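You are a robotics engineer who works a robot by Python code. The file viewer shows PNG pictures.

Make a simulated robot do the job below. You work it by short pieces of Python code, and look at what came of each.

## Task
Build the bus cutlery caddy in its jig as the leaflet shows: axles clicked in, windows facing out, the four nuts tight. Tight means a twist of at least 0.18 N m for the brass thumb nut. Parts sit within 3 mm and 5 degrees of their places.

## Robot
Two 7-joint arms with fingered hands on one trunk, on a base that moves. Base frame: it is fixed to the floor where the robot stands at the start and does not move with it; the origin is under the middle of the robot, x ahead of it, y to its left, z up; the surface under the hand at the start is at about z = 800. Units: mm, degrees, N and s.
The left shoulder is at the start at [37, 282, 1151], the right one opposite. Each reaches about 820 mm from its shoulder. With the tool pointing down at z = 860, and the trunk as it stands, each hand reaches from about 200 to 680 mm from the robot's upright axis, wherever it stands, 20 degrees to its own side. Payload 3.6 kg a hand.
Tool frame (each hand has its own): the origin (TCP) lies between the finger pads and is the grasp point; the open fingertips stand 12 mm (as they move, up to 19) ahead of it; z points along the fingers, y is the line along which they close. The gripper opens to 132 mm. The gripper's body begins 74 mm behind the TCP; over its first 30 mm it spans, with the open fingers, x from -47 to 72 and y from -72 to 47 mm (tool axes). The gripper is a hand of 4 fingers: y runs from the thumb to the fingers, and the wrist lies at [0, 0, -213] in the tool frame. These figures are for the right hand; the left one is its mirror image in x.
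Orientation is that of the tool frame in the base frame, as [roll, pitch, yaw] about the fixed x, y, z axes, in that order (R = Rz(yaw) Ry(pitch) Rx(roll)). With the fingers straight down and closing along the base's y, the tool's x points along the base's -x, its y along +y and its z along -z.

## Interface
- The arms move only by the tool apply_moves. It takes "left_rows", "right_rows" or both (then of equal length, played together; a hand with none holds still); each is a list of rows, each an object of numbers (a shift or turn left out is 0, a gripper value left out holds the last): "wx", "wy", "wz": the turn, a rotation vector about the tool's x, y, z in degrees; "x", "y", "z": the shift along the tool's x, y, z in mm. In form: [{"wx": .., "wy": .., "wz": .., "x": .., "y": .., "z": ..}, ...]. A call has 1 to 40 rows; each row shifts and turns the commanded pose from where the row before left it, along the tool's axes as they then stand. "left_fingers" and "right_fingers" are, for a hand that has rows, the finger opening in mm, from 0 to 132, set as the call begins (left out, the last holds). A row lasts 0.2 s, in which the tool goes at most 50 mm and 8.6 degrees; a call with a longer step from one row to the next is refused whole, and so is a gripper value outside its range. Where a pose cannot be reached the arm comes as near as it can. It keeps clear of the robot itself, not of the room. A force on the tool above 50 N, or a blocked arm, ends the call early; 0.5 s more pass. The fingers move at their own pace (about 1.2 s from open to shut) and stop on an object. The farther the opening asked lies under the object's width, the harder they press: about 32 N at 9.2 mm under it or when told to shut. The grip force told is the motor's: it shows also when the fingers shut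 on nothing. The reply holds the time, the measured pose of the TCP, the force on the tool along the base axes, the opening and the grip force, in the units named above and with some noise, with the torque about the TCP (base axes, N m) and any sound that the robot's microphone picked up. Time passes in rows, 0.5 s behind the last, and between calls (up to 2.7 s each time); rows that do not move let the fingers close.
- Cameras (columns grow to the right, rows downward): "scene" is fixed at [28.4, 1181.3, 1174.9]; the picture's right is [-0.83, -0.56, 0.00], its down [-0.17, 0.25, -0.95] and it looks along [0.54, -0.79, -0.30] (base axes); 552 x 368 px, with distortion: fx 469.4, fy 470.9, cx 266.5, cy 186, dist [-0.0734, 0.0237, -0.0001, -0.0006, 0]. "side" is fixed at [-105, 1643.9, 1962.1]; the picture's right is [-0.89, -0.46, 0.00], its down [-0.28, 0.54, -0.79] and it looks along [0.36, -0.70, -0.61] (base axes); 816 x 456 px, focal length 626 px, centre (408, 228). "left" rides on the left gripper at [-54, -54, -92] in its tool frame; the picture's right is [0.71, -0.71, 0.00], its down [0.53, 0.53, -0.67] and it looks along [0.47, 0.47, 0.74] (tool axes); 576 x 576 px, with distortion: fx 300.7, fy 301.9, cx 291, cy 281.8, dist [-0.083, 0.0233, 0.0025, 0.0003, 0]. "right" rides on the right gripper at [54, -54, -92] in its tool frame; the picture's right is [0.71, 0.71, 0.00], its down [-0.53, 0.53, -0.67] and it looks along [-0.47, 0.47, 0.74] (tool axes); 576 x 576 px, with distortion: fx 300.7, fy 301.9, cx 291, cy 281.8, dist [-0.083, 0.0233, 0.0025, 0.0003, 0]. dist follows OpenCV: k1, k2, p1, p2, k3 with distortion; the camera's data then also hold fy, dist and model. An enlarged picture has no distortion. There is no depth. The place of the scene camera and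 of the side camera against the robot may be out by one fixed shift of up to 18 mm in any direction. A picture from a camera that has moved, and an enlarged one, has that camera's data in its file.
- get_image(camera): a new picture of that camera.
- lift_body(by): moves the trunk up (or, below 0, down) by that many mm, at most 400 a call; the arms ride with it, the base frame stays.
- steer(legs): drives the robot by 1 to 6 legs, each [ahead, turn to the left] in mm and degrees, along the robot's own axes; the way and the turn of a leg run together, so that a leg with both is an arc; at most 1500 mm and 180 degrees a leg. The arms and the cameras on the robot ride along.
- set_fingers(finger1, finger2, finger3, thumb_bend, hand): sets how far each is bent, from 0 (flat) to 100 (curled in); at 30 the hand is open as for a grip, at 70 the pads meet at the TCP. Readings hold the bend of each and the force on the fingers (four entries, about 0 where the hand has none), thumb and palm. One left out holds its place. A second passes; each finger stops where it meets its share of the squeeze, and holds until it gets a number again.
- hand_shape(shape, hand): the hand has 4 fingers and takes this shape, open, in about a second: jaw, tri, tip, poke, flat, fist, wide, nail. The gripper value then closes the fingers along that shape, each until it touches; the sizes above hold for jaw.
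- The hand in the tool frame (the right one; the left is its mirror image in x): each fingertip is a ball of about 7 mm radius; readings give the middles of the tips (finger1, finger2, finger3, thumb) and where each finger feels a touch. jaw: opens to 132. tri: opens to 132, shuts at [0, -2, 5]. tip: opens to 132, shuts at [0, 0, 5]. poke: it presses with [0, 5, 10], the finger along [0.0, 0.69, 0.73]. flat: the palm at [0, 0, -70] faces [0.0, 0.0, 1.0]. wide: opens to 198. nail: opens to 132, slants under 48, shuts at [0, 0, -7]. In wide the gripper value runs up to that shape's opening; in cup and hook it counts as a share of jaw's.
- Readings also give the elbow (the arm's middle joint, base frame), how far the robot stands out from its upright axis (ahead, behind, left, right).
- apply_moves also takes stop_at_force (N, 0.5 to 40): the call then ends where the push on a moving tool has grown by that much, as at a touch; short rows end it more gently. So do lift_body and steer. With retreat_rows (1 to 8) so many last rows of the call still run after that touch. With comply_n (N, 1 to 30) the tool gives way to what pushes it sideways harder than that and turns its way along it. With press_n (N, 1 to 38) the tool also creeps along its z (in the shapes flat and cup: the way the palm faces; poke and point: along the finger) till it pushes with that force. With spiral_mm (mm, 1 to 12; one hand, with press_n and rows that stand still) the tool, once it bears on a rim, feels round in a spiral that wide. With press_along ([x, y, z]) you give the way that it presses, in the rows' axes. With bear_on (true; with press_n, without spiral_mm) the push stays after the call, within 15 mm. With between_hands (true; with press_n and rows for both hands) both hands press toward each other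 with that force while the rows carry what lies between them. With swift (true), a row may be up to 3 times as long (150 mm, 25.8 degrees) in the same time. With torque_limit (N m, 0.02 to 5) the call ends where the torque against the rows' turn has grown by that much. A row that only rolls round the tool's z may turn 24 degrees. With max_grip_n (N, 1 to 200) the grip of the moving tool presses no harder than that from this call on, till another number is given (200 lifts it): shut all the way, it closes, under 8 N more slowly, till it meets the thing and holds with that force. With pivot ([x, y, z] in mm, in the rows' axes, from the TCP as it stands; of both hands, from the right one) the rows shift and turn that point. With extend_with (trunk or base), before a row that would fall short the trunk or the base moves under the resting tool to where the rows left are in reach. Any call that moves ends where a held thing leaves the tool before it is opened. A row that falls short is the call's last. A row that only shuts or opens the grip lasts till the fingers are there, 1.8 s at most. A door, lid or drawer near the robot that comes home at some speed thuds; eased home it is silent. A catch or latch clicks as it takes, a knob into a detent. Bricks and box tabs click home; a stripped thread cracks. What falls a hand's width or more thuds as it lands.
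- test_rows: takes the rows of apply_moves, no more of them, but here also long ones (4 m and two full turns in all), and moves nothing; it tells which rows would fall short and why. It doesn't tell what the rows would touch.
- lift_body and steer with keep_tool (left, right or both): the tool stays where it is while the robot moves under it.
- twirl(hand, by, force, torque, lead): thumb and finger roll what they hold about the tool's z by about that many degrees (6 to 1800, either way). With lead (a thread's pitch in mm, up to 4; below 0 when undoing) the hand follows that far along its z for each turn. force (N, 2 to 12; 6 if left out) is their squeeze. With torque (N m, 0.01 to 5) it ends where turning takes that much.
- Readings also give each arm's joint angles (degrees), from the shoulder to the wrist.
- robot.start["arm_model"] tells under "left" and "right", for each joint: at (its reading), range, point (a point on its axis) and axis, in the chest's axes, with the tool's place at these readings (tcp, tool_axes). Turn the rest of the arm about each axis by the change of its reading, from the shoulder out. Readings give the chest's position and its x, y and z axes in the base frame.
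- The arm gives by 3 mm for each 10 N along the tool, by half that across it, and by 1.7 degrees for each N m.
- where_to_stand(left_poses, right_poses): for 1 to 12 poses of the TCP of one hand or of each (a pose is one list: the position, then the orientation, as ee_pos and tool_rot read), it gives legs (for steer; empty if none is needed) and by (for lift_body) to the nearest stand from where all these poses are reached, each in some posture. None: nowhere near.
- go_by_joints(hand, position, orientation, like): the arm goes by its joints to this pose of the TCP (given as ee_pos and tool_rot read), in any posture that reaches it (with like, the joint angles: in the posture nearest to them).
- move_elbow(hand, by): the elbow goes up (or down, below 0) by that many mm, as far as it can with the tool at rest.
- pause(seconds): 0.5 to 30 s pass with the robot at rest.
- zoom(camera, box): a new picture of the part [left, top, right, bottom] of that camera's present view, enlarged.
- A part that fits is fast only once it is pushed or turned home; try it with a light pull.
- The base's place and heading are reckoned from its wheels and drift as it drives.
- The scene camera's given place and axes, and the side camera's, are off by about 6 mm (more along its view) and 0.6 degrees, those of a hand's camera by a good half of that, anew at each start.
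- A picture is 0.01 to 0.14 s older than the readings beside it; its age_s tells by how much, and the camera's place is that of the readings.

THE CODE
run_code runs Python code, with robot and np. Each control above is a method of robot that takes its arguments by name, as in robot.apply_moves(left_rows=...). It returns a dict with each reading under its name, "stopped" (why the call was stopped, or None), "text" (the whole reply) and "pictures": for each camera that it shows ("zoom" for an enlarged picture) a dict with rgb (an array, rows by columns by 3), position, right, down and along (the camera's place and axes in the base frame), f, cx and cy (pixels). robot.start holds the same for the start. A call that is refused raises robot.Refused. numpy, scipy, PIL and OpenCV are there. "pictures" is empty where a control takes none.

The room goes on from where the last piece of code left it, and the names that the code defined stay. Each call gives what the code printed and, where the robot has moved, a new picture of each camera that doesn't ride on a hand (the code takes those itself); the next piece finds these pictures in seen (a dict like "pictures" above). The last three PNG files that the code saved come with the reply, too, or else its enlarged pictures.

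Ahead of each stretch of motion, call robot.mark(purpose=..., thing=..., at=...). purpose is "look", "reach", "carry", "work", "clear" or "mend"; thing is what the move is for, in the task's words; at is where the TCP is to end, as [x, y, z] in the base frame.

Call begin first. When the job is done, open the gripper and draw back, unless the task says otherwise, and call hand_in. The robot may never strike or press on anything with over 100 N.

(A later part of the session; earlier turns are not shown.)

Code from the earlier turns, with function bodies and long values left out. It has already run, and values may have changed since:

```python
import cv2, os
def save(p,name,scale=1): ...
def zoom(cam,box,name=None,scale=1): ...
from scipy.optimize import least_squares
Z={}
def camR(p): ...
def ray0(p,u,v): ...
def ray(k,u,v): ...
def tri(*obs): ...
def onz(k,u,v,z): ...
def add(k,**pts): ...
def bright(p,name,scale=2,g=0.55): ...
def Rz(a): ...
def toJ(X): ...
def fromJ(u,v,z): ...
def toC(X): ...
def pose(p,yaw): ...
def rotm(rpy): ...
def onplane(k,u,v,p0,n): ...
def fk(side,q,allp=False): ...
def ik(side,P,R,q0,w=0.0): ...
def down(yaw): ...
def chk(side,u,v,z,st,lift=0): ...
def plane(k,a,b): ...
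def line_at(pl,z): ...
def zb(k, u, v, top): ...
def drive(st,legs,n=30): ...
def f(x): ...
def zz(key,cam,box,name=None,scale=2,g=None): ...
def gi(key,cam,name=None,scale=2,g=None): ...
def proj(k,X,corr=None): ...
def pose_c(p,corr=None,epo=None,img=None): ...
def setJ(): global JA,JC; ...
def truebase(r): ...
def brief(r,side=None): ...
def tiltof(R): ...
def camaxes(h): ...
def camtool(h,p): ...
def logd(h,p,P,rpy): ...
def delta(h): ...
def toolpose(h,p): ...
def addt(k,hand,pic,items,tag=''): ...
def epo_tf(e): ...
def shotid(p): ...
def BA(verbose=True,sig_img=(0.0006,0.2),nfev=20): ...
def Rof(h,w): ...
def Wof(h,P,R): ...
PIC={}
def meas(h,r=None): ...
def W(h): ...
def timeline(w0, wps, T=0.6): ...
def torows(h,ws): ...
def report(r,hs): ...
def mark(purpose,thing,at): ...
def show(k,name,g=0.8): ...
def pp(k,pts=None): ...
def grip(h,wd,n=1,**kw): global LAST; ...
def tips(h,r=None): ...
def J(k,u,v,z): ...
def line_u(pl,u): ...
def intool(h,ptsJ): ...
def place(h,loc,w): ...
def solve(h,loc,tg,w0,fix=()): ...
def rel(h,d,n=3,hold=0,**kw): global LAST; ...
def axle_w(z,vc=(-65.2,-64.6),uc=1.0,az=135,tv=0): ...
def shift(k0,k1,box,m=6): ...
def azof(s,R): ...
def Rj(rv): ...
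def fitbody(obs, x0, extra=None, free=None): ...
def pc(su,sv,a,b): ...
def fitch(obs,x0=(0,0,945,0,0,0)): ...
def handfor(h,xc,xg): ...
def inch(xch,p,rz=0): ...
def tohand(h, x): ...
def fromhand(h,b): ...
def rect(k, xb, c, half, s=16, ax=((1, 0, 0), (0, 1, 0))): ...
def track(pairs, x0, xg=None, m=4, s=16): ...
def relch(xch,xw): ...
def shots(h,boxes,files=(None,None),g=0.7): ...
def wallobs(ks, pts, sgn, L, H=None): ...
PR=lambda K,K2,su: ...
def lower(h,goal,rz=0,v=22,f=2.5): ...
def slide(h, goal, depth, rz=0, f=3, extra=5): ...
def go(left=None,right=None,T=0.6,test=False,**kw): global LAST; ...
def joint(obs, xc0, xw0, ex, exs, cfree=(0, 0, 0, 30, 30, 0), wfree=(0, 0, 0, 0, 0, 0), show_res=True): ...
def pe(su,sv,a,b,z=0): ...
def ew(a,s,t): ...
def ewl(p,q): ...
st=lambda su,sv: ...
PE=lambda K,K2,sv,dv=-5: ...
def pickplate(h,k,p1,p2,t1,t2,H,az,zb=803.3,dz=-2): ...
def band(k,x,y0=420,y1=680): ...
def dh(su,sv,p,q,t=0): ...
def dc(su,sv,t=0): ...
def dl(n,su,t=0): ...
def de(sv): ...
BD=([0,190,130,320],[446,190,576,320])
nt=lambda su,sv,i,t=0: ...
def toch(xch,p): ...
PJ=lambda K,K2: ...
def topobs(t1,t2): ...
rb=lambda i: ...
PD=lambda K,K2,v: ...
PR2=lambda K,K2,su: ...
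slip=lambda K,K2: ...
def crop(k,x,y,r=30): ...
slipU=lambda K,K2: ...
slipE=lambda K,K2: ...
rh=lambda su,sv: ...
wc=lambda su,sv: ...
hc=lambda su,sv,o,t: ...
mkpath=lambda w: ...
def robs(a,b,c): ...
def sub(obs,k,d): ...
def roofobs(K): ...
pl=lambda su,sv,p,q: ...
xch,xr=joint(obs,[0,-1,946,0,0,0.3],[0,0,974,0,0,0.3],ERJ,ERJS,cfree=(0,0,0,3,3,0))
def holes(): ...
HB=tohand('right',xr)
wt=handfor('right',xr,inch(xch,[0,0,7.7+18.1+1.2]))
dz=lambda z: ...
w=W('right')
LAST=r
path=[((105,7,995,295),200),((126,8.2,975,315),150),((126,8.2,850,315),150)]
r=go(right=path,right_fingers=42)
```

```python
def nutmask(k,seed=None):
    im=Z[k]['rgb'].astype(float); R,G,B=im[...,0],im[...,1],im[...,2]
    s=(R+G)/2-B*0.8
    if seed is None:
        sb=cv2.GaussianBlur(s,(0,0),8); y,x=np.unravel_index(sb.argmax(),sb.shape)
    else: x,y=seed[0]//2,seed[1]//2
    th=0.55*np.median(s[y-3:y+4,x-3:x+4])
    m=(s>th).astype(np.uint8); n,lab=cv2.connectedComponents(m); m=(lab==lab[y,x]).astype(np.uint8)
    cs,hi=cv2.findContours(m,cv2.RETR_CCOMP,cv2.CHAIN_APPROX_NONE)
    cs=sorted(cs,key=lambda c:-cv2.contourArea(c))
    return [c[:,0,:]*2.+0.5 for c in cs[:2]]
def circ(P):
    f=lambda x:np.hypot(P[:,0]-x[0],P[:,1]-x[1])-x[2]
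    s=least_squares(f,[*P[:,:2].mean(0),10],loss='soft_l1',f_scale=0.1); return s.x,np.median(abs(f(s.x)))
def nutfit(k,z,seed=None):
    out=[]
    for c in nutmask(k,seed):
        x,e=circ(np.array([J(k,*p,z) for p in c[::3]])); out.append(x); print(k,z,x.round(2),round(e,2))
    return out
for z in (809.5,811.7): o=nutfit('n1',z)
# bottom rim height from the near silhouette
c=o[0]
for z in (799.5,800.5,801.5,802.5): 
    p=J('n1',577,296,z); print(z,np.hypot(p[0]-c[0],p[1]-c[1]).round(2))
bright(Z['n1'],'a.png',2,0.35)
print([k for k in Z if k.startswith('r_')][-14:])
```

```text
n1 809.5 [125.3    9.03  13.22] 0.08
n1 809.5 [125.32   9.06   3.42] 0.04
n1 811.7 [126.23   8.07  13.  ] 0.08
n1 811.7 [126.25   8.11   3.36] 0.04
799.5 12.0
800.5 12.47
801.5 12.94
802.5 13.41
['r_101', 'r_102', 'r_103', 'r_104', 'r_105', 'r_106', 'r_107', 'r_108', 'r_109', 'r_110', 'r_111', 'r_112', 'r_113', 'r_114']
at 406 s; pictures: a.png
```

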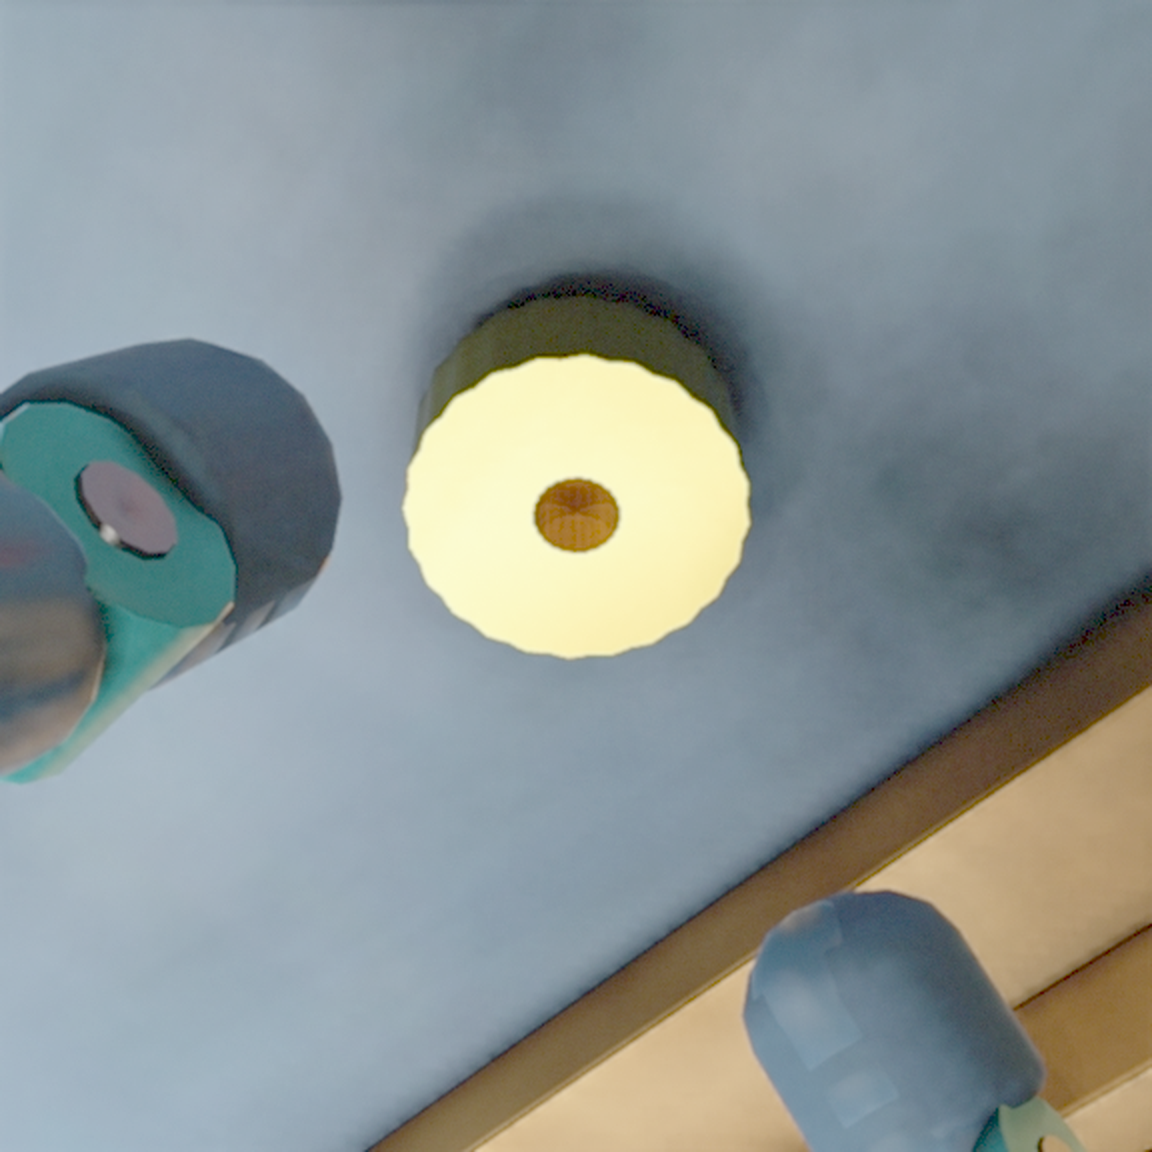

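```python
c=o[0]; wp=(c[0],c[1],813.2,315,0,0)
r=go(right=[(wp,45)],T=0.4)
zz('n1b','right',[200,190,376,366],'a.png',2,0.7)
o2=nutfit('n1b',811.7)
```

```text
t 407.0 stopped None
right W[126.41   7.77 814.94 315.02   0.05  -0.35] err[ 0.18 -0.3   1.74  0.02  0.05 -0.35] F[-0.28 -0.32  0.6 ] M[-0.03 -0.01  0.  ] w 41.7 g 0.0 q[  64   21 -106   73   74  -50  -93]
right joints allow a turn about the tool's z of: [310.0, -80.0]
n1b 811.7 [126.11   8.68  13.17] 0.08
n1b 811.7 [126.11   8.68   3.4 ] 0.03
at 407 s; pictures: scene, side, a.png
```

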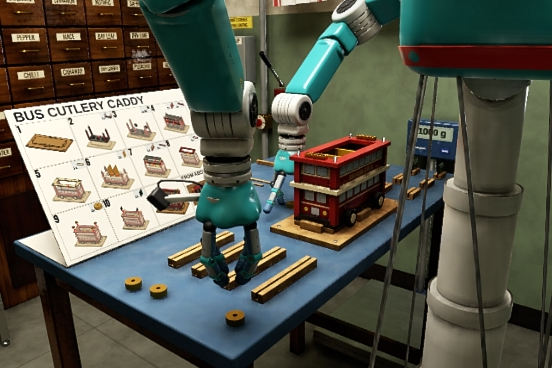

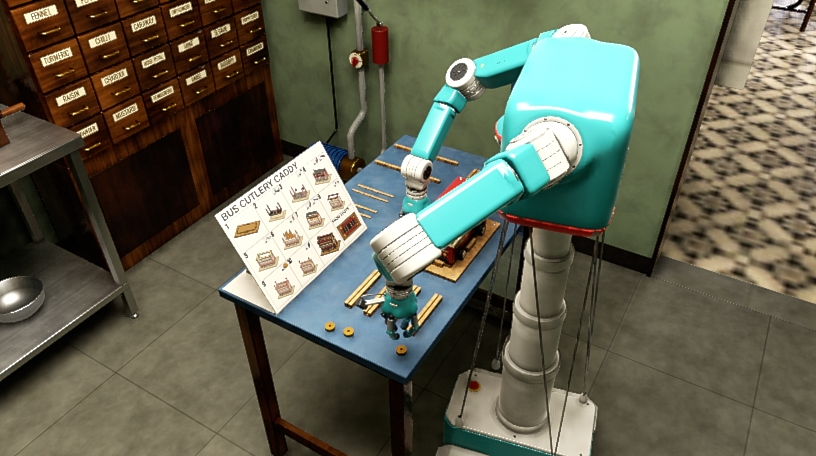

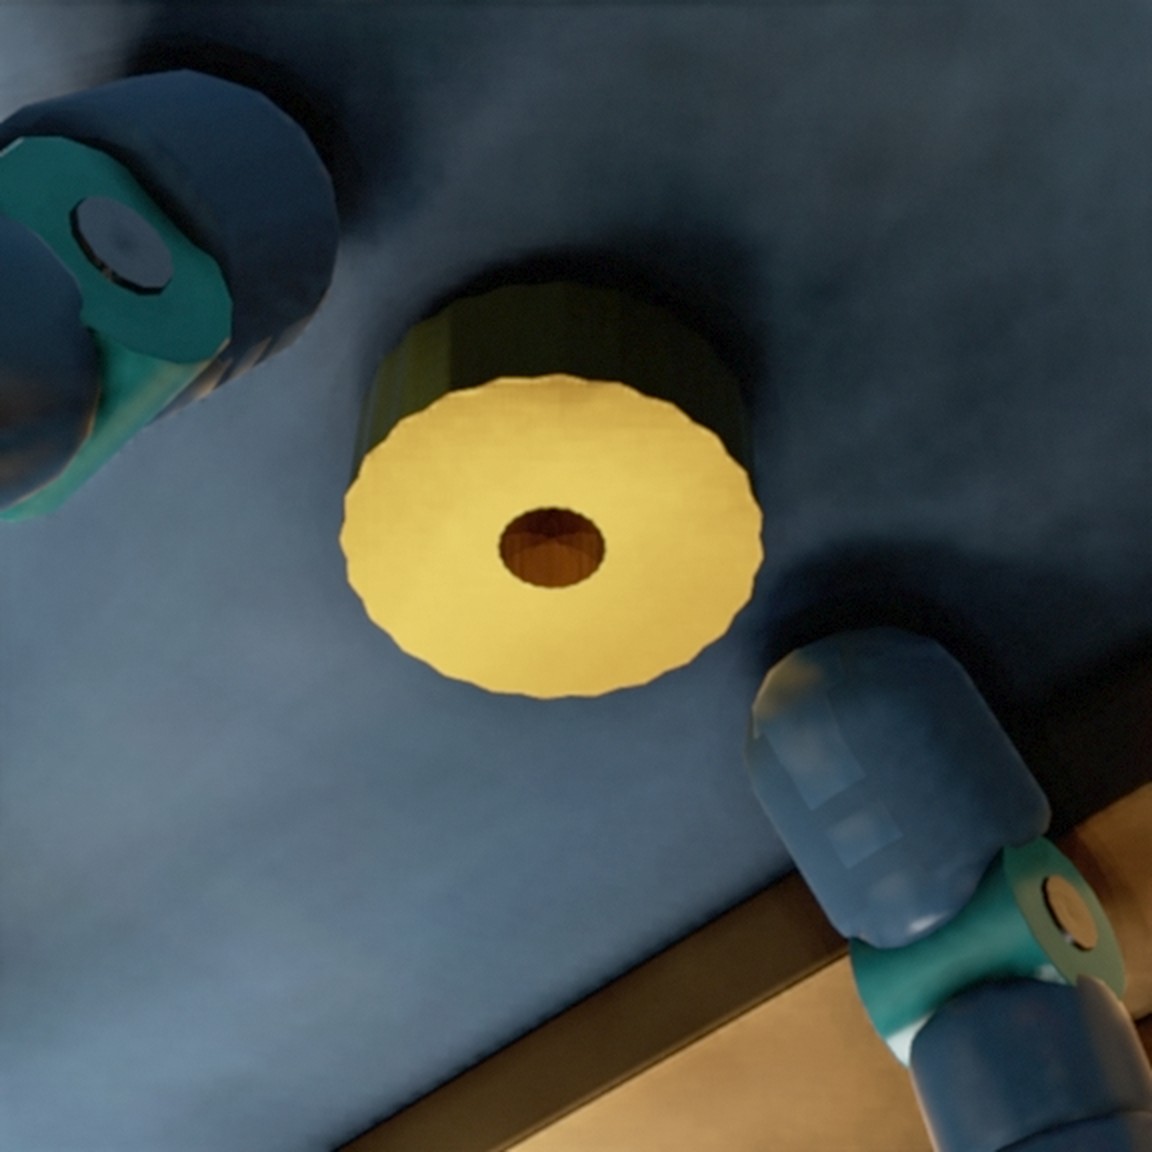

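```python
r=grip('right',0,n=1,max_grip_n=10)
zz('n1c','right',[200,190,376,366],'a.png',2,0.7)
def nutpose(k,h,R0=13.0,seed=None):
    c=nutmask(k,seed); z=W(h)[2]-2
    P=lambda z,c:np.array([J(k,*p,z) for p in c[::3]])
    for i in range(3):
        x,e=circ(P(z,c[0])); cz=Z[k]['position'][2]; z=cz-(cz-z)*R0/x[2]
    x,e=circ(P(z,c[0])); xh,_=circ(P(z,c[1])); w=W(h)
    print('nut top',np.r_[x[:2],z].round(2),'hole',xh.round(2),'e',round(e,2),'from TCP',(np.r_[x[:2],z]-w[:3]).round(2)); return np.r_[x[:2],z]
nutpose('n1c','right')
```

```text
t 408.7 stopped None
right W[124.81   6.7  814.73 315.05   0.14  -0.25] err[-1.43 -1.37  1.53  0.05  0.14 -0.25] F[-0.13  0.39 -0.5 ] M[-0.02  0.01  0.  ] w 20.4 g 10.2 q[  64   21 -106   73   74  -50  -93]
right joints allow a turn about the tool's z of: [310.0, -80.0]
tips [[87.6, 0.6, -2.7], [-0.3, 17.6, 5.0], [-88.0, 0.1, -1.8], [0.2, -16.3, 6.2]] forces [0.0, 8.6, 0.1, 0.0, 8.5, 0.0] bend [15.0, 64.0, 14.0, 64.0] {'right_touch': [None, [0.4, 12.3, 5.2], None, [-0.5, -12.7, 4.8]]}
nut top [123.63   7.1  813.15] hole [123.65   7.09   3.38] e 0.1 from TCP [-1.18  0.4  -1.57]
at 409 s; pictures: scene, side, a.png
```

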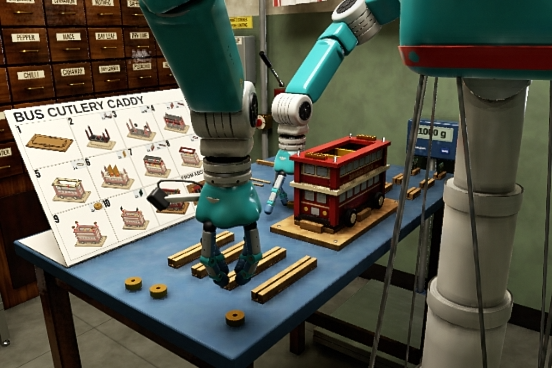

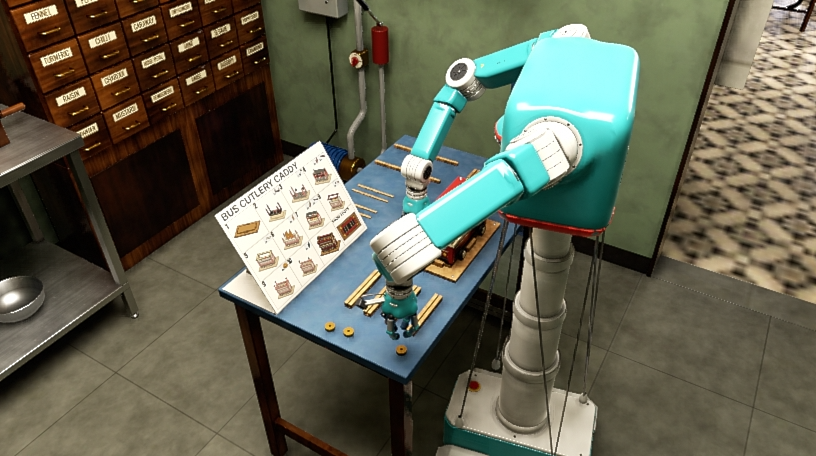

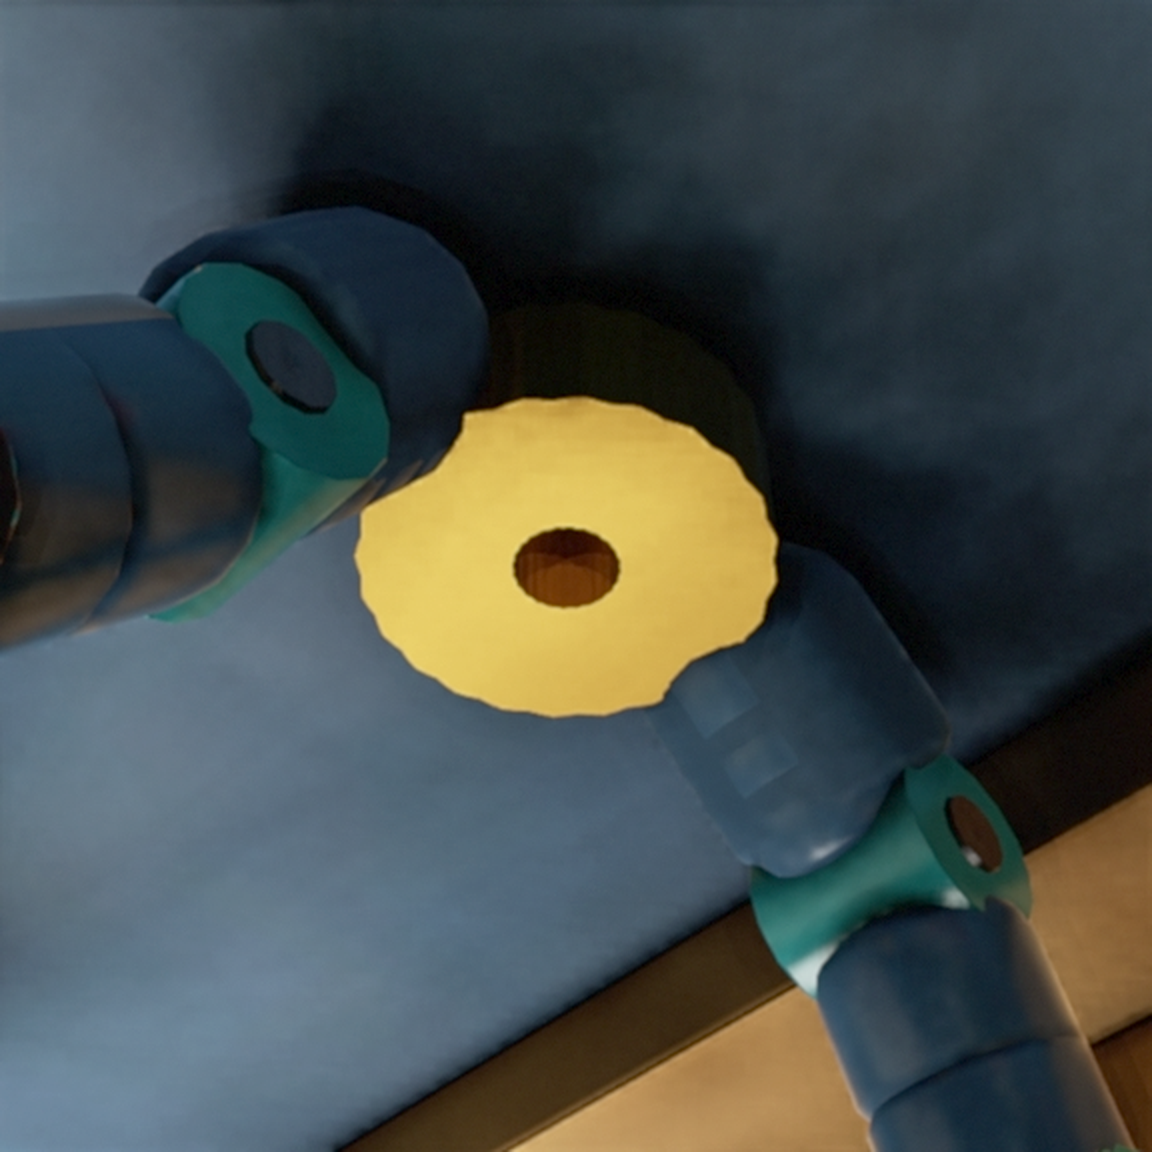

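```python
mark('carry','brass thumb nut',(41.5,-106.3,976))
w=W('right')
path=[((w[0]+1,w[1],985,315),130),((105,-20,1003,290),200),((41.5,-106.3,999,207),200)]
go(right=path,test=2)
r=go(right=path); tips('right',r)
zz('n1d','right',[200,170,376,346],'a.png',2,0.7); zz('s','scene',[300,90,392,160],'c.png',2,0.6)
nutpose('n1d','right')
```

```text
24 rows
every row is in reach
[[ 124.8    6.7  814.7  315.1    0.1   -0.2]
 [ 124.8    6.7  819.1  315.     0.1   -0.2]
 [ 124.9    6.7  831.1  315.     0.1   -0.2]
 [ 125.     6.7  850.8  315.     0.1   -0.2]
 [ 125.2    6.7  875.6  315.     0.1   -0.2]
 [ 125.3    6.7  900.6  315.     0.1   -0.1]
 [ 125.5    6.7  925.5  315.     0.    -0.1]
 [ 125.5    6.6  950.3  314.9    0.    -0.1]
 [ 124.2    4.7  970.9  313.2    0.    -0. ]
 [ 120.8    0.3  985.4  309.     0.    -0. ]
 [ 115.5   -6.6  994.   302.6    0.     0. ]
 [ 109.1  -14.8  998.6  294.9    0.     0. ]
 [ 103.   -22.9 1001.4  287.2    0.     0. ]
 [  97.   -30.9 1002.4  279.5    0.     0. ]
 [  91.1  -38.9 1002.1  271.8    0.     0. ]
 [  85.2  -46.9 1001.8  264.1    0.     0. ]
 [  79.3  -54.9 1001.4  256.5    0.     0. ]
 [  73.5  -62.9 1001.   248.8    0.     0. ]
 [  67.6  -70.8 1000.6  241.1    0.     0. ]
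 [  61.7  -78.8 1000.3  233.4    0.     0. ]
 [  55.8  -86.8  999.9  225.7    0.     0. ]
 [  50.   -94.8  999.5  218.1    0.     0. ]
 [  45.4 -101.1  999.2  212.     0.     0. ]
 [  42.5 -104.9  999.1  208.3    0.     0. ]
 [  41.5 -106.3  999.   207.     0.     0. ]]
t 413.9 stopped None
right W[  41.55 -105.05  998.34  207.11   -0.04    0.1 ] err[ 0.05  1.25 -0.66  0.11 -0.04  0.1 ] F[ 0.35  0.82 -0.3 ] M[-0.03 -0.03  0.02] w 20.4 g 10.2 q[ 70  56 -96 131  65 -69  34]
right joints allow a turn about the tool's z of: [160.0, -240.0]
tips [[76.2, 0.2, 3.9], [-0.3, 17.6, 5.0], [-76.9, -0.2, 4.0], [0.2, -16.3, 6.2]] forces [0.0, 8.5, 0.0, 0.0, 8.7, 0.0] bend [27.0, 64.0, 26.0, 64.0] {'right_touch': [None, [0.0, 12.5, 4.7], None, [0.3, -11.9, 5.6]]}
numpy/_core/fromnumeric.py:3860: RuntimeWarning: Mean of empty slice.
  return _methods._mean(a, axis=axis, dtype=dtype,
numpy/_core/_methods.py:144: RuntimeWarning: invalid value encountered in scalar divide
  ret = ret.dtype.type(ret / rcount)
Traceback (most recent call last):
  File "code203", line 8, in <module>
    nutpose('n1d','right')
    ~~~~~~~^^^^^^^^^^^^^^^
  File "code202", line 9, in nutpose
    x,e=circ(P(z,c[0])); xh,_=circ(P(z,c[1])); w=W(h)
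                                       ~^^^
IndexError: list index out of range
at 414 s; pictures: scene, side, a.png, c.png
```

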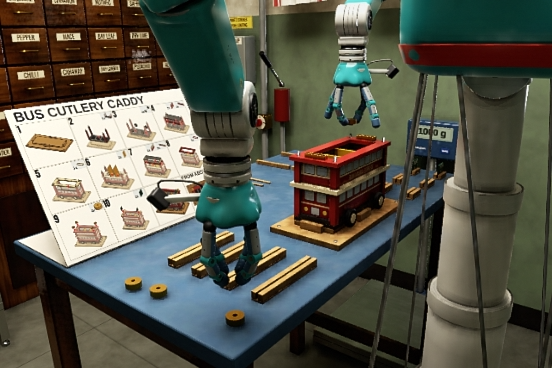

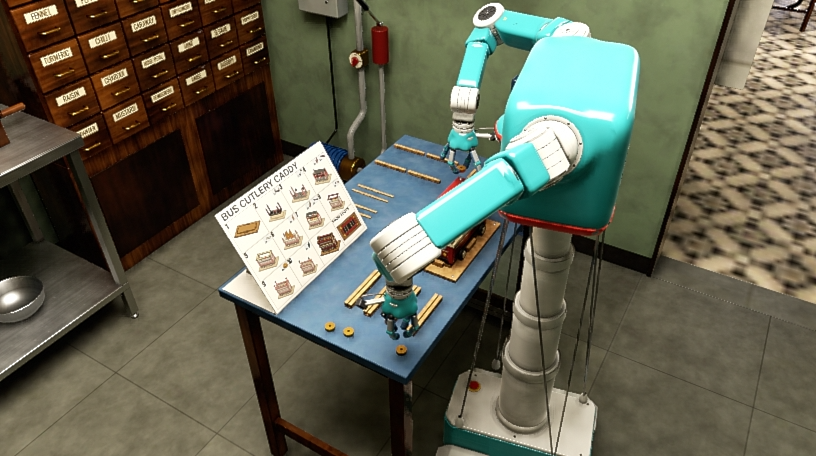

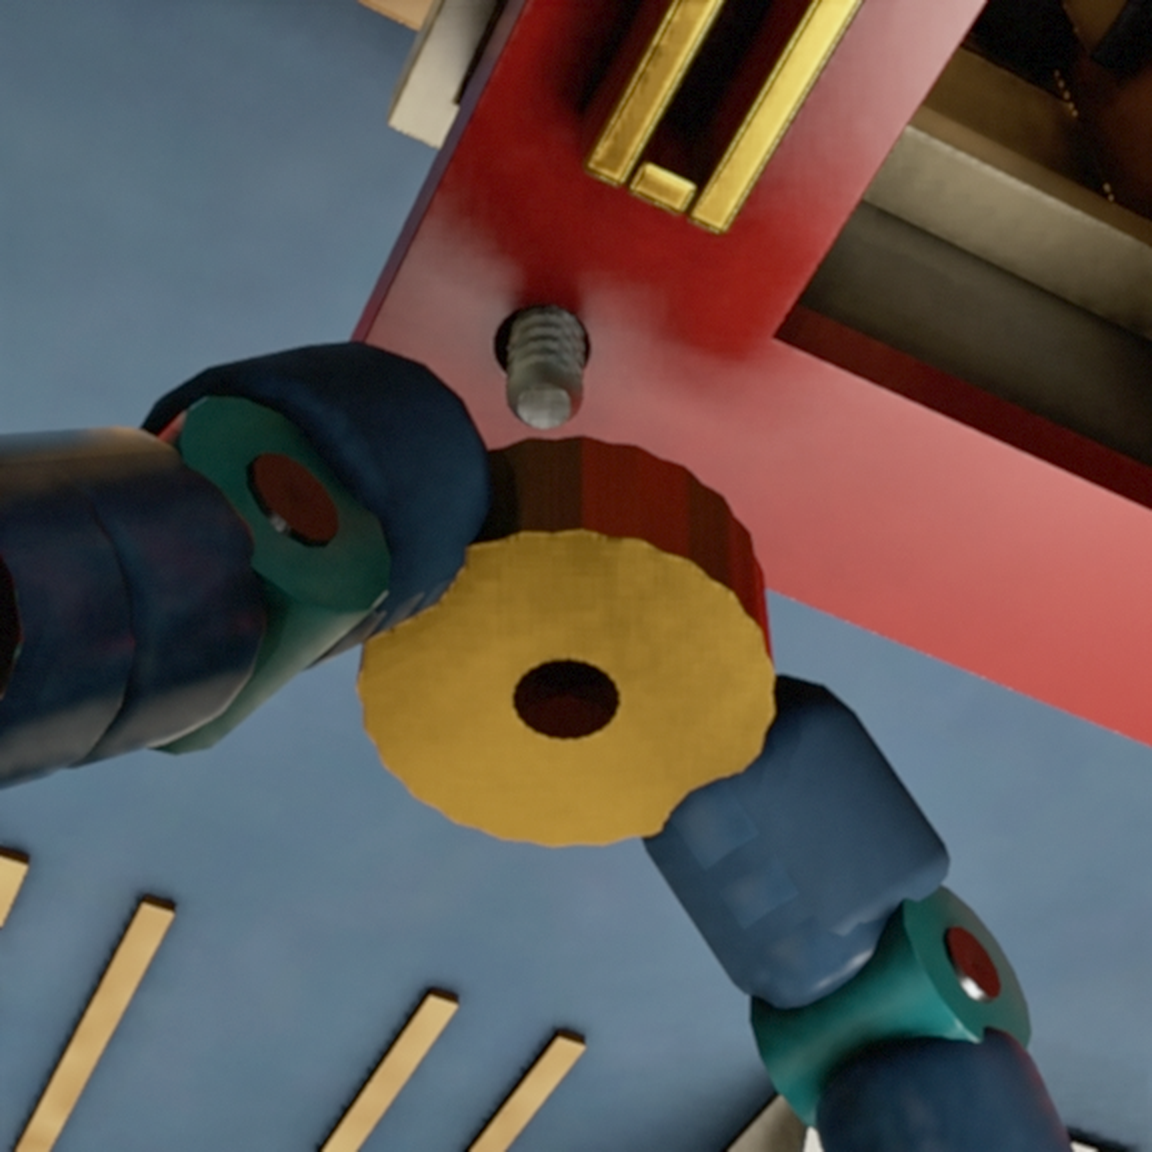

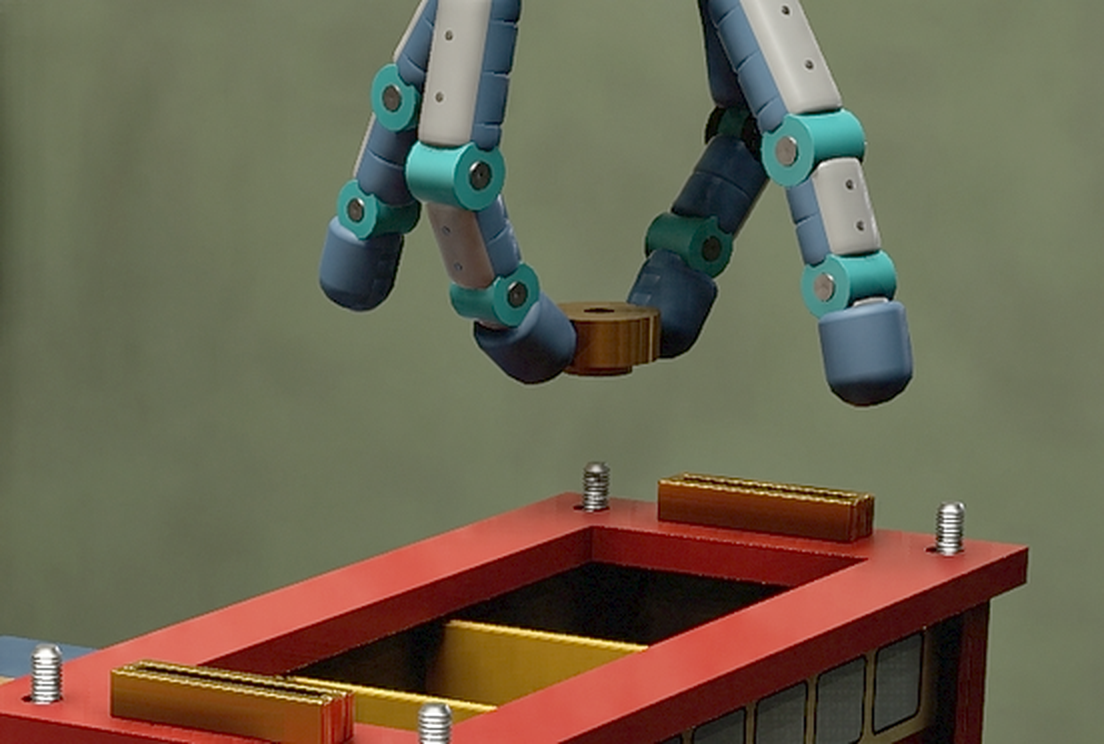

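```python
def nutmask(k,seed=None):
    im=Z[k]['rgb'].astype(float); R,G,B=im[...,0],im[...,1],im[...,2]
    s=G-B*1.0
    x,y=seed[0]//2,seed[1]//2
    th=0.5*np.median(s[y-3:y+4,x-3:x+4])
    m=(s>th).astype(np.uint8); m=cv2.morphologyEx(m,cv2.MORPH_OPEN,np.ones((3,3),np.uint8)); n,lab=cv2.connectedComponents(m); m=(lab==lab[y,x]).astype(np.uint8)
    cs,hi=cv2.findContours(m,cv2.RETR_CCOMP,cv2.CHAIN_APPROX_NONE)
    cs=sorted(cs,key=lambda c:-cv2.contourArea(c))
    return [c[:,0,:]*2.+0.5 for c in cs[:2]]
nutpose('n1c','right',seed=(567,660)) if False else None
N=nutpose('n1d','right',seed=(567,790))
def studrel(k,N,ps,sk,pn,pst):
    def f(x):
        S=x[:3]; return np.r_[(proj(k,fromJ(*S))-ps)/1.5,(proj(sk,fromJ(*(S+x[3:])))-pst)/1.5,(proj(sk,fromJ(*(N+x[3:])))-pn)/1.5,x[3:]/2]
    s=least_squares(f,np.r_[N-[0,0,33],0,0,0]); print('stud',s.x[:3].round(2),'nut-stud',(N-s.x[:3]).round(2),'res',f(s.x).round(1)); return s.x[:3]
S=studrel('n1d',N,(543,408),'s',(601,311),(597,464))
for z in (963,964,965): print(J('n1d',543,408,z).round(2))
zz('n1e','right',[255,205,315,265],'a.png',2,0.7); zz('s2','scene',[335,108,365,138],'c.png',2,0.6)
print(robot.pause.__doc__ if False else '', LAST['text'])
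```

```text
nut top [  42.89 -103.69  995.88] hole [  42.97 -103.76    3.43] e 0.11 from TCP [ 1.34  1.36 -2.46]
stud [  43.61 -105.89  962.2 ] nut-stud [-0.72  2.2  33.68] res [-0.   0.   0.1  0.  -0.3  0.  -1.1 -0.7  0.5]
[  43.14 -106.09  963.  ]
[  42.56 -106.35  964.  ]
[  41.99 -106.61  965.  ]
 time: 413.9
left_ee_pos: [404.1, 762.7, 880.8]
left_tool_rot: [-179.7, 0.1, -93.8]
left_contact_force: [0.3, 0.1, -0.9]
left_moment: [-0.01, 0.0, -0.01]
left_grip_width: 15.4
left_grasp_force: 0.1
left_shape: jaw
left_bend: [65.0, 65.0, 65.0, 65.0]
left_finger forces: [0.1, 0.0, 0.0, 0.0, 0.1, 0.0]
left_fingertips: [[-15.3, -0.5, 5.7], [-0.2, 14.7, 5.9], [15.6, 0.1, 4.5], [0.2, -14.4, 5.5]]
left_joint angles: [54.2, 69.1, -103.7, 115.4, -126.3, 48.3, 60.9]
left_elbow: [295.2, 935.8, 1300.0]
right_ee_pos: [488.2, 216.5, 998.7]
right_tool_rot: [-179.8, 0.0, 158.3]
right_contact_force: [0.4, 0.8, -0.3]
right_moment: [-0.03, -0.03, 0.02]
right_grip_width: 20.4
right_grasp_force: 10.2
right_shape: tip
right_bend: [27.0, 64.0, 26.0, 64.0]
right_finger forces: [0.0, 8.5, 0.0, 0.0, 8.7, 0.0]
right_fingertips: [[76.2, 0.2, 3.9], [-0.3, 17.6, 5.0], [-76.9, -0.2, 4.0], [0.2, -16.3, 6.2]]
right_touch: [-, [0.0, 12.5, 4.7], -, [0.3, -11.9, 5.6]]
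right_joint angles: [70.5, 56.1, -96.1, 130.7, 65.4, -69.2, 33.6]
right_elbow: [515.2, -47.3, 1323.7]
right joints allow a turn about the tool's z of: [160.0, -240.0]
trunk travel left (down, up): [-622.0, 53.0]
robot x, y, heading: [167.7, 376.6, 8.8]
stands out: [380.0, 261.0, 613.0, 544.0]
chest position: [167.1, 376.8, 1348.1]
chest axes: [[0.9894, 0.1454, -0.0014], [-0.1454, 0.9894, 0.0], [0.0014, 0.0002, 1.0]]
at 414 s; pictures: a.png, c.png
```

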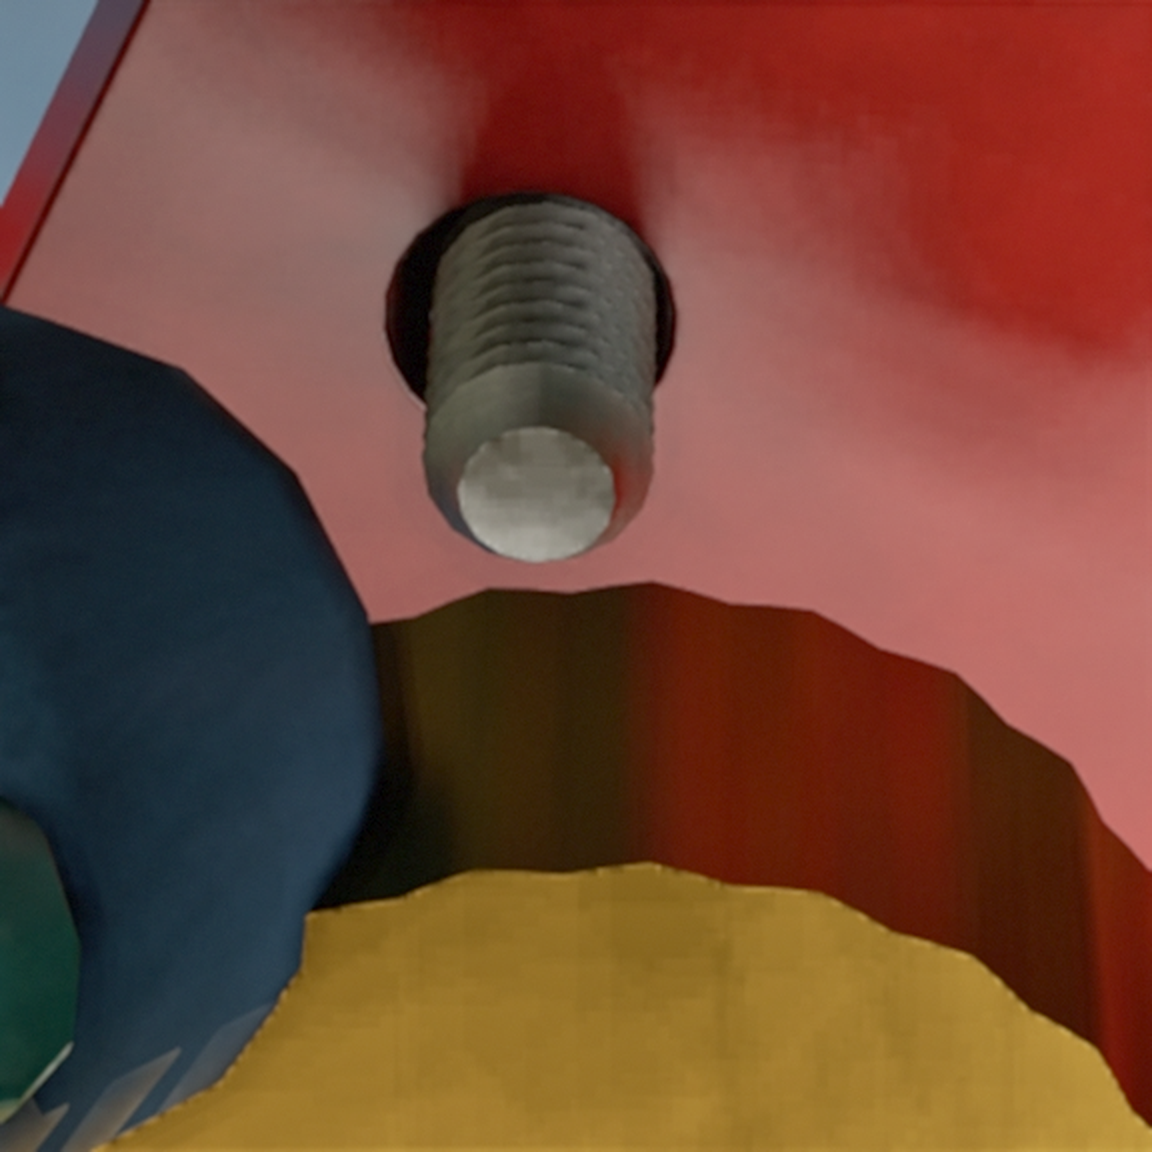

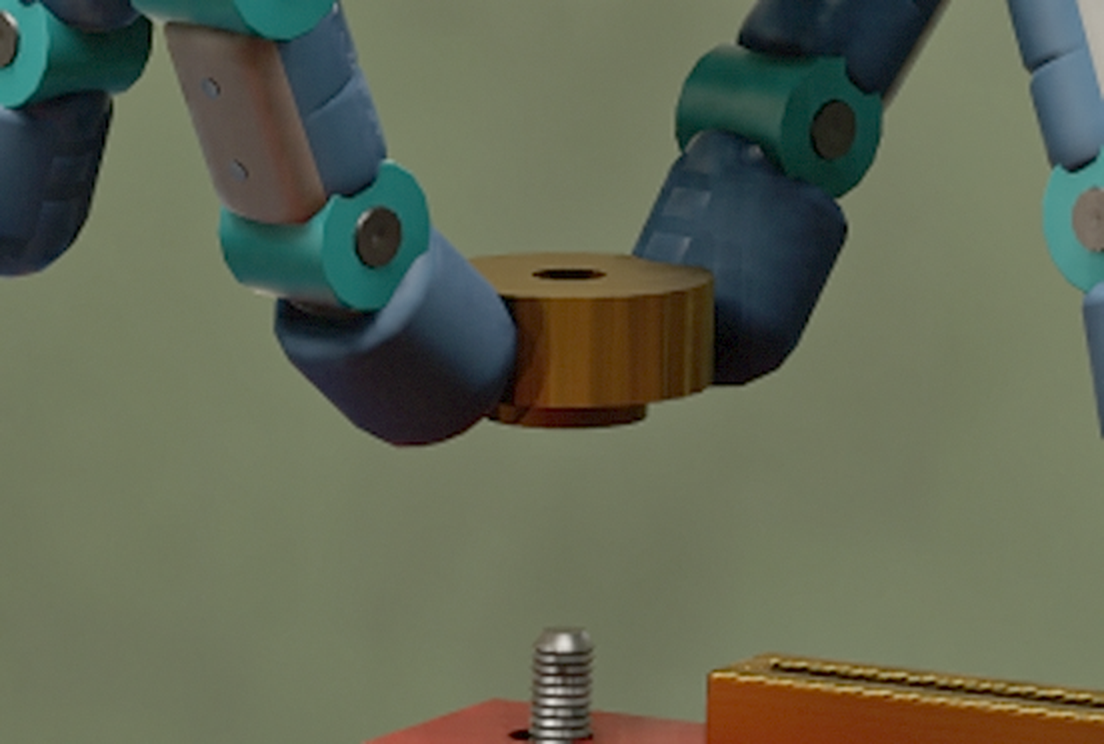

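```python
OF=J('n1d',774,337,S[2]-10.43)-S; print(OF)
NH=tohand('right',np.r_[N,0,0,0])
w=W('right'); d=S-N
wt=w+np.r_[d[0],d[1],d[2]+13+1.8,0,0,0]; wt[4:6]=0; print(wt)
r=go(right=[((wt[0],wt[1],wt[2]+8,*wt[3:]),30),(tuple(wt),20)],T=0.4,stop_at_force=2)
zz('n1f','right',[200,170,376,346],'a.png',2,0.7); zz('s2','scene',[335,118,365,148],'c.png',2,0.6)
tips('right',r)
```

```text
[ -8.41  16.35 -10.43]
[  42.26 -107.25  979.46  207.11    0.      0.  ]
t 415.6 stopped None
right W[  42.08 -106.76  980.06  207.14    0.      0.15] err[-0.19  0.49  0.6   0.03  0.    0.15] F[-0.17 -0.41  0.3 ] M[-0.03 -0.03  0.01] w 20.4 g 9.3 q[ 68  55 -97 128  63 -68  33]
right joints allow a turn about the tool's z of: [170.0, -240.0]
tips [[76.2, 0.2, 3.9], [-0.3, 17.6, 5.0], [-76.9, -0.2, 4.0], [0.2, -16.3, 6.2]] forces [0.0, 8.6, 0.0, 0.0, 8.6, 0.0] bend [27.0, 64.0, 26.0, 64.0] {'right_touch': [None, [0.0, 12.3, 4.9], None, [0.9, -12.1, 4.5]]}
at 416 s; pictures: scene, side, a.png, c.png
```

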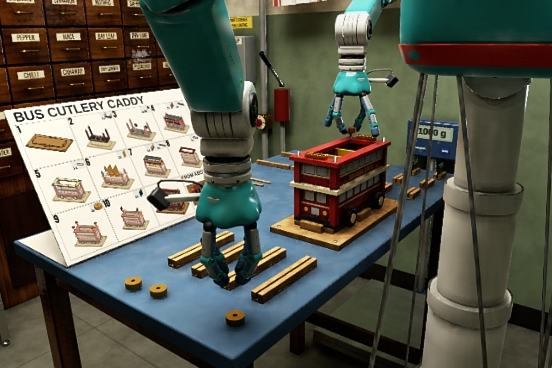

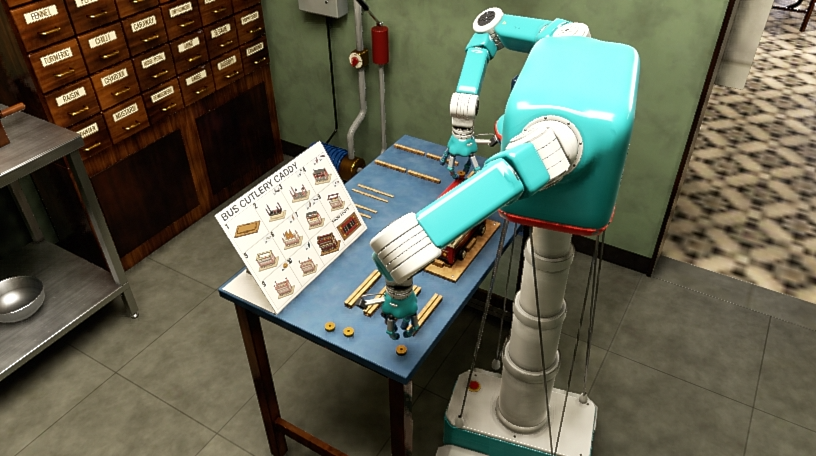

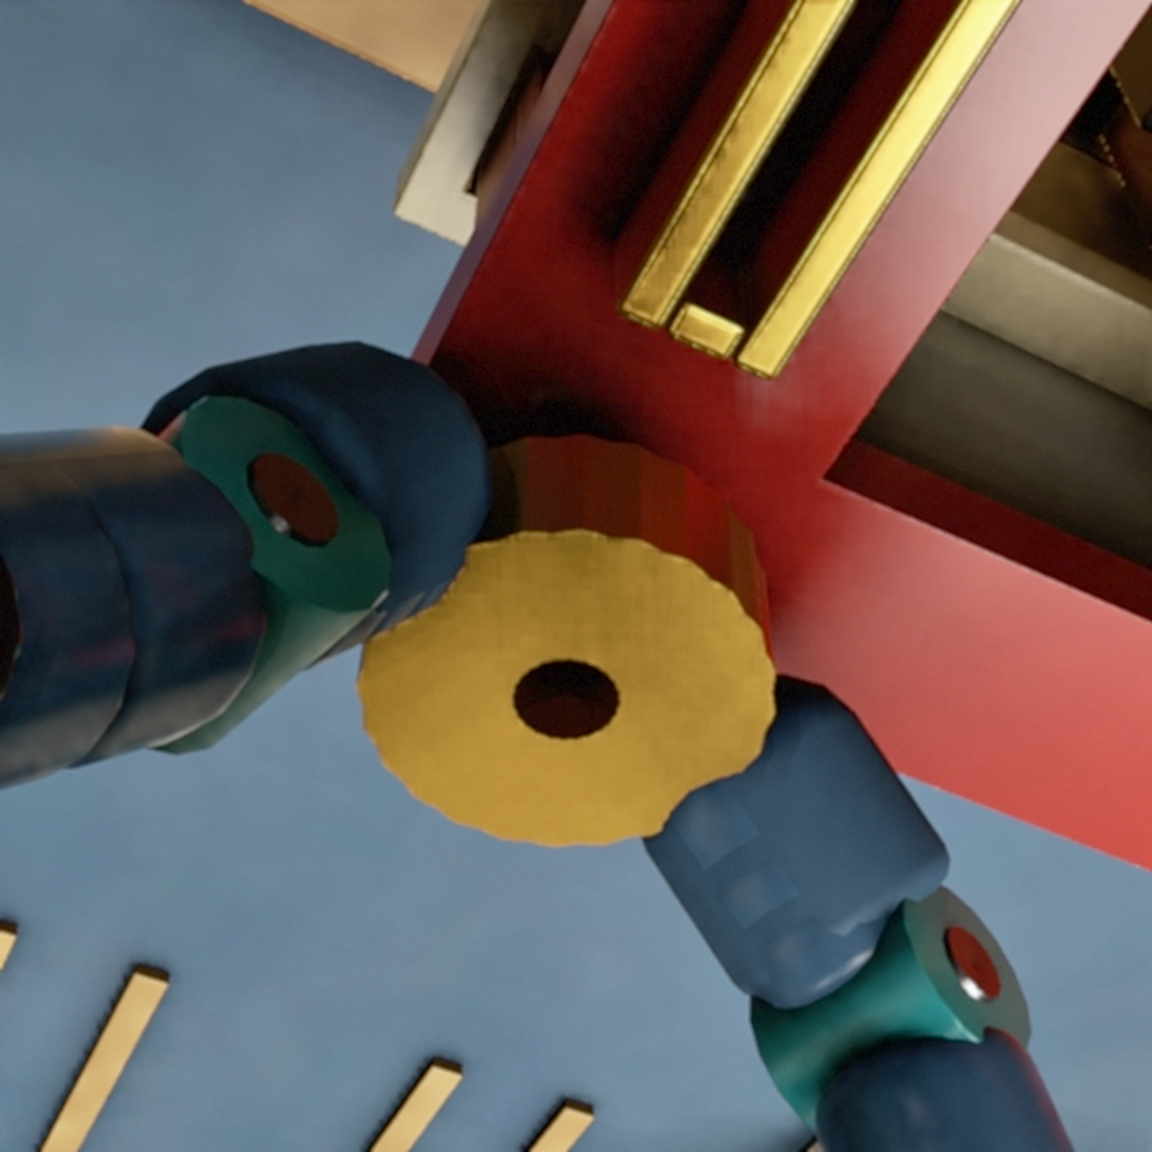

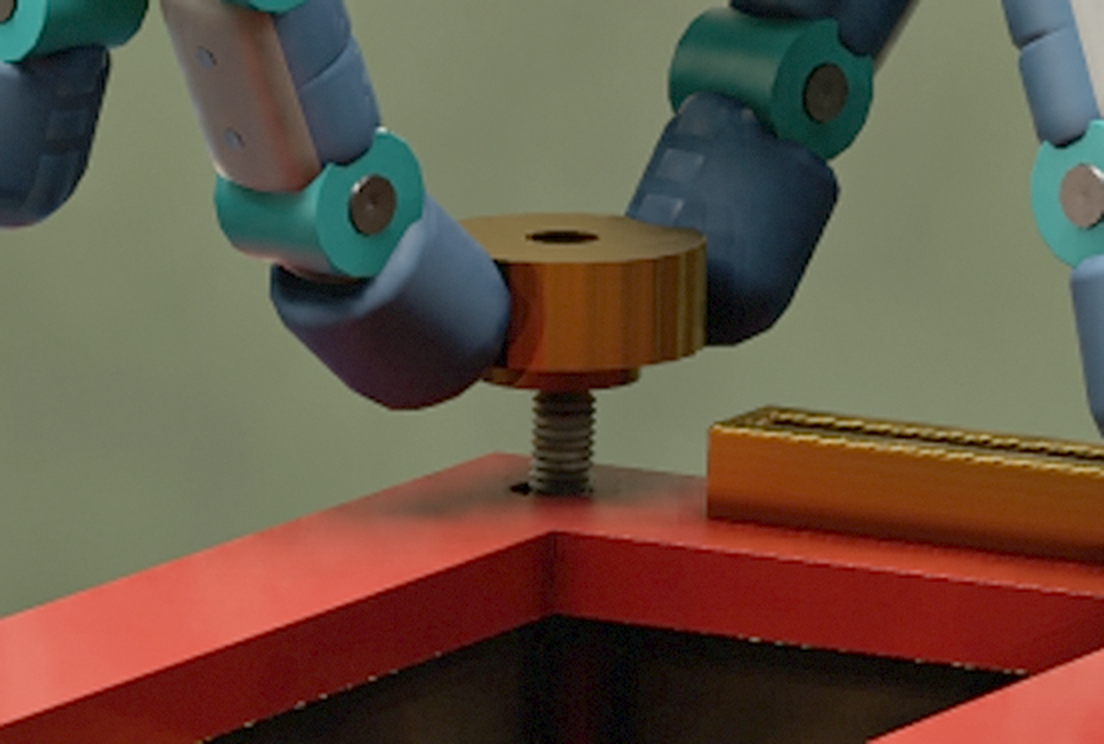

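```python
def featrel(k,N,pf,OF,sk,pn,pst):
    def f(x):
        S=x[:3]; return np.r_[(proj(k,fromJ(*(S+OF)))-pf)/1.5,(proj(sk,fromJ(*(S+x[3:])))-pst)/3,(proj(sk,fromJ(*(N+x[3:])))-pn)/3,x[3:]/2]
    s=least_squares(f,np.r_[N-[0,0,15],0,0,0]); print('stud',s.x[:3].round(2),'nut-stud',(N-s.x[:3]).round(2),'res',f(s.x).round(1)); return s.x[:3]
N=fromhand('right',NH)[:3]
S=featrel('n1f',N,(821,481),OF,'s2',(562,237),(564,387))
```

```text
stud [  43.34 -105.66  963.9 ] nut-stud [ 0.08  0.26 13.7 ] res [ 0.  -0.4 -0.9 -0.7  0.8  0.6 -0.9 -0.4 -0.3]
at 416 s; pictures: none, as the robot has not moved
```

```python
w=W('right'); d=S-N
r=go(right=[((w[0]+d[0],w[1]+d[1],w[2]-1,*w[3:]),4),((w[0]+d[0],w[1]+d[1],w[2]-7,*w[3:]),4)],T=0.2,stop_at_force=2)
tips('right',r)
zz('n1g','right',[200,170,376,346],'a.png',2,0.7); zz('s2','scene',[335,118,365,148],'c.png',2,0.6)
```

```text
t 417.8 stopped None
right W[  42.16 -107.08  972.72  207.2     0.01    0.02] err[ 0.16 -0.05 -0.34  0.06  0.01 -0.13] F[-0.14  0.59  0.2 ] M[ 0.   -0.01 -0.01] w 20.4 g 9.8 q[ 68  55 -98 128  62 -68  33]
right joints allow a turn about the tool's z of: [170.0, -240.0]
tips [[76.2, 0.2, 3.9], [-0.3, 17.6, 5.0], [-76.9, -0.2, 4.0], [0.2, -16.3, 6.2]] forces [0.1, 8.6, 0.0, 0.1, 8.7, 0.0] bend [27.0, 64.0, 26.0, 64.0] {'right_touch': [None, [-0.1, 11.2, 4.5], None, [-0.3, -11.4, 5.4]]}
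at 418 s; pictures: scene, side, a.png, c.png
```

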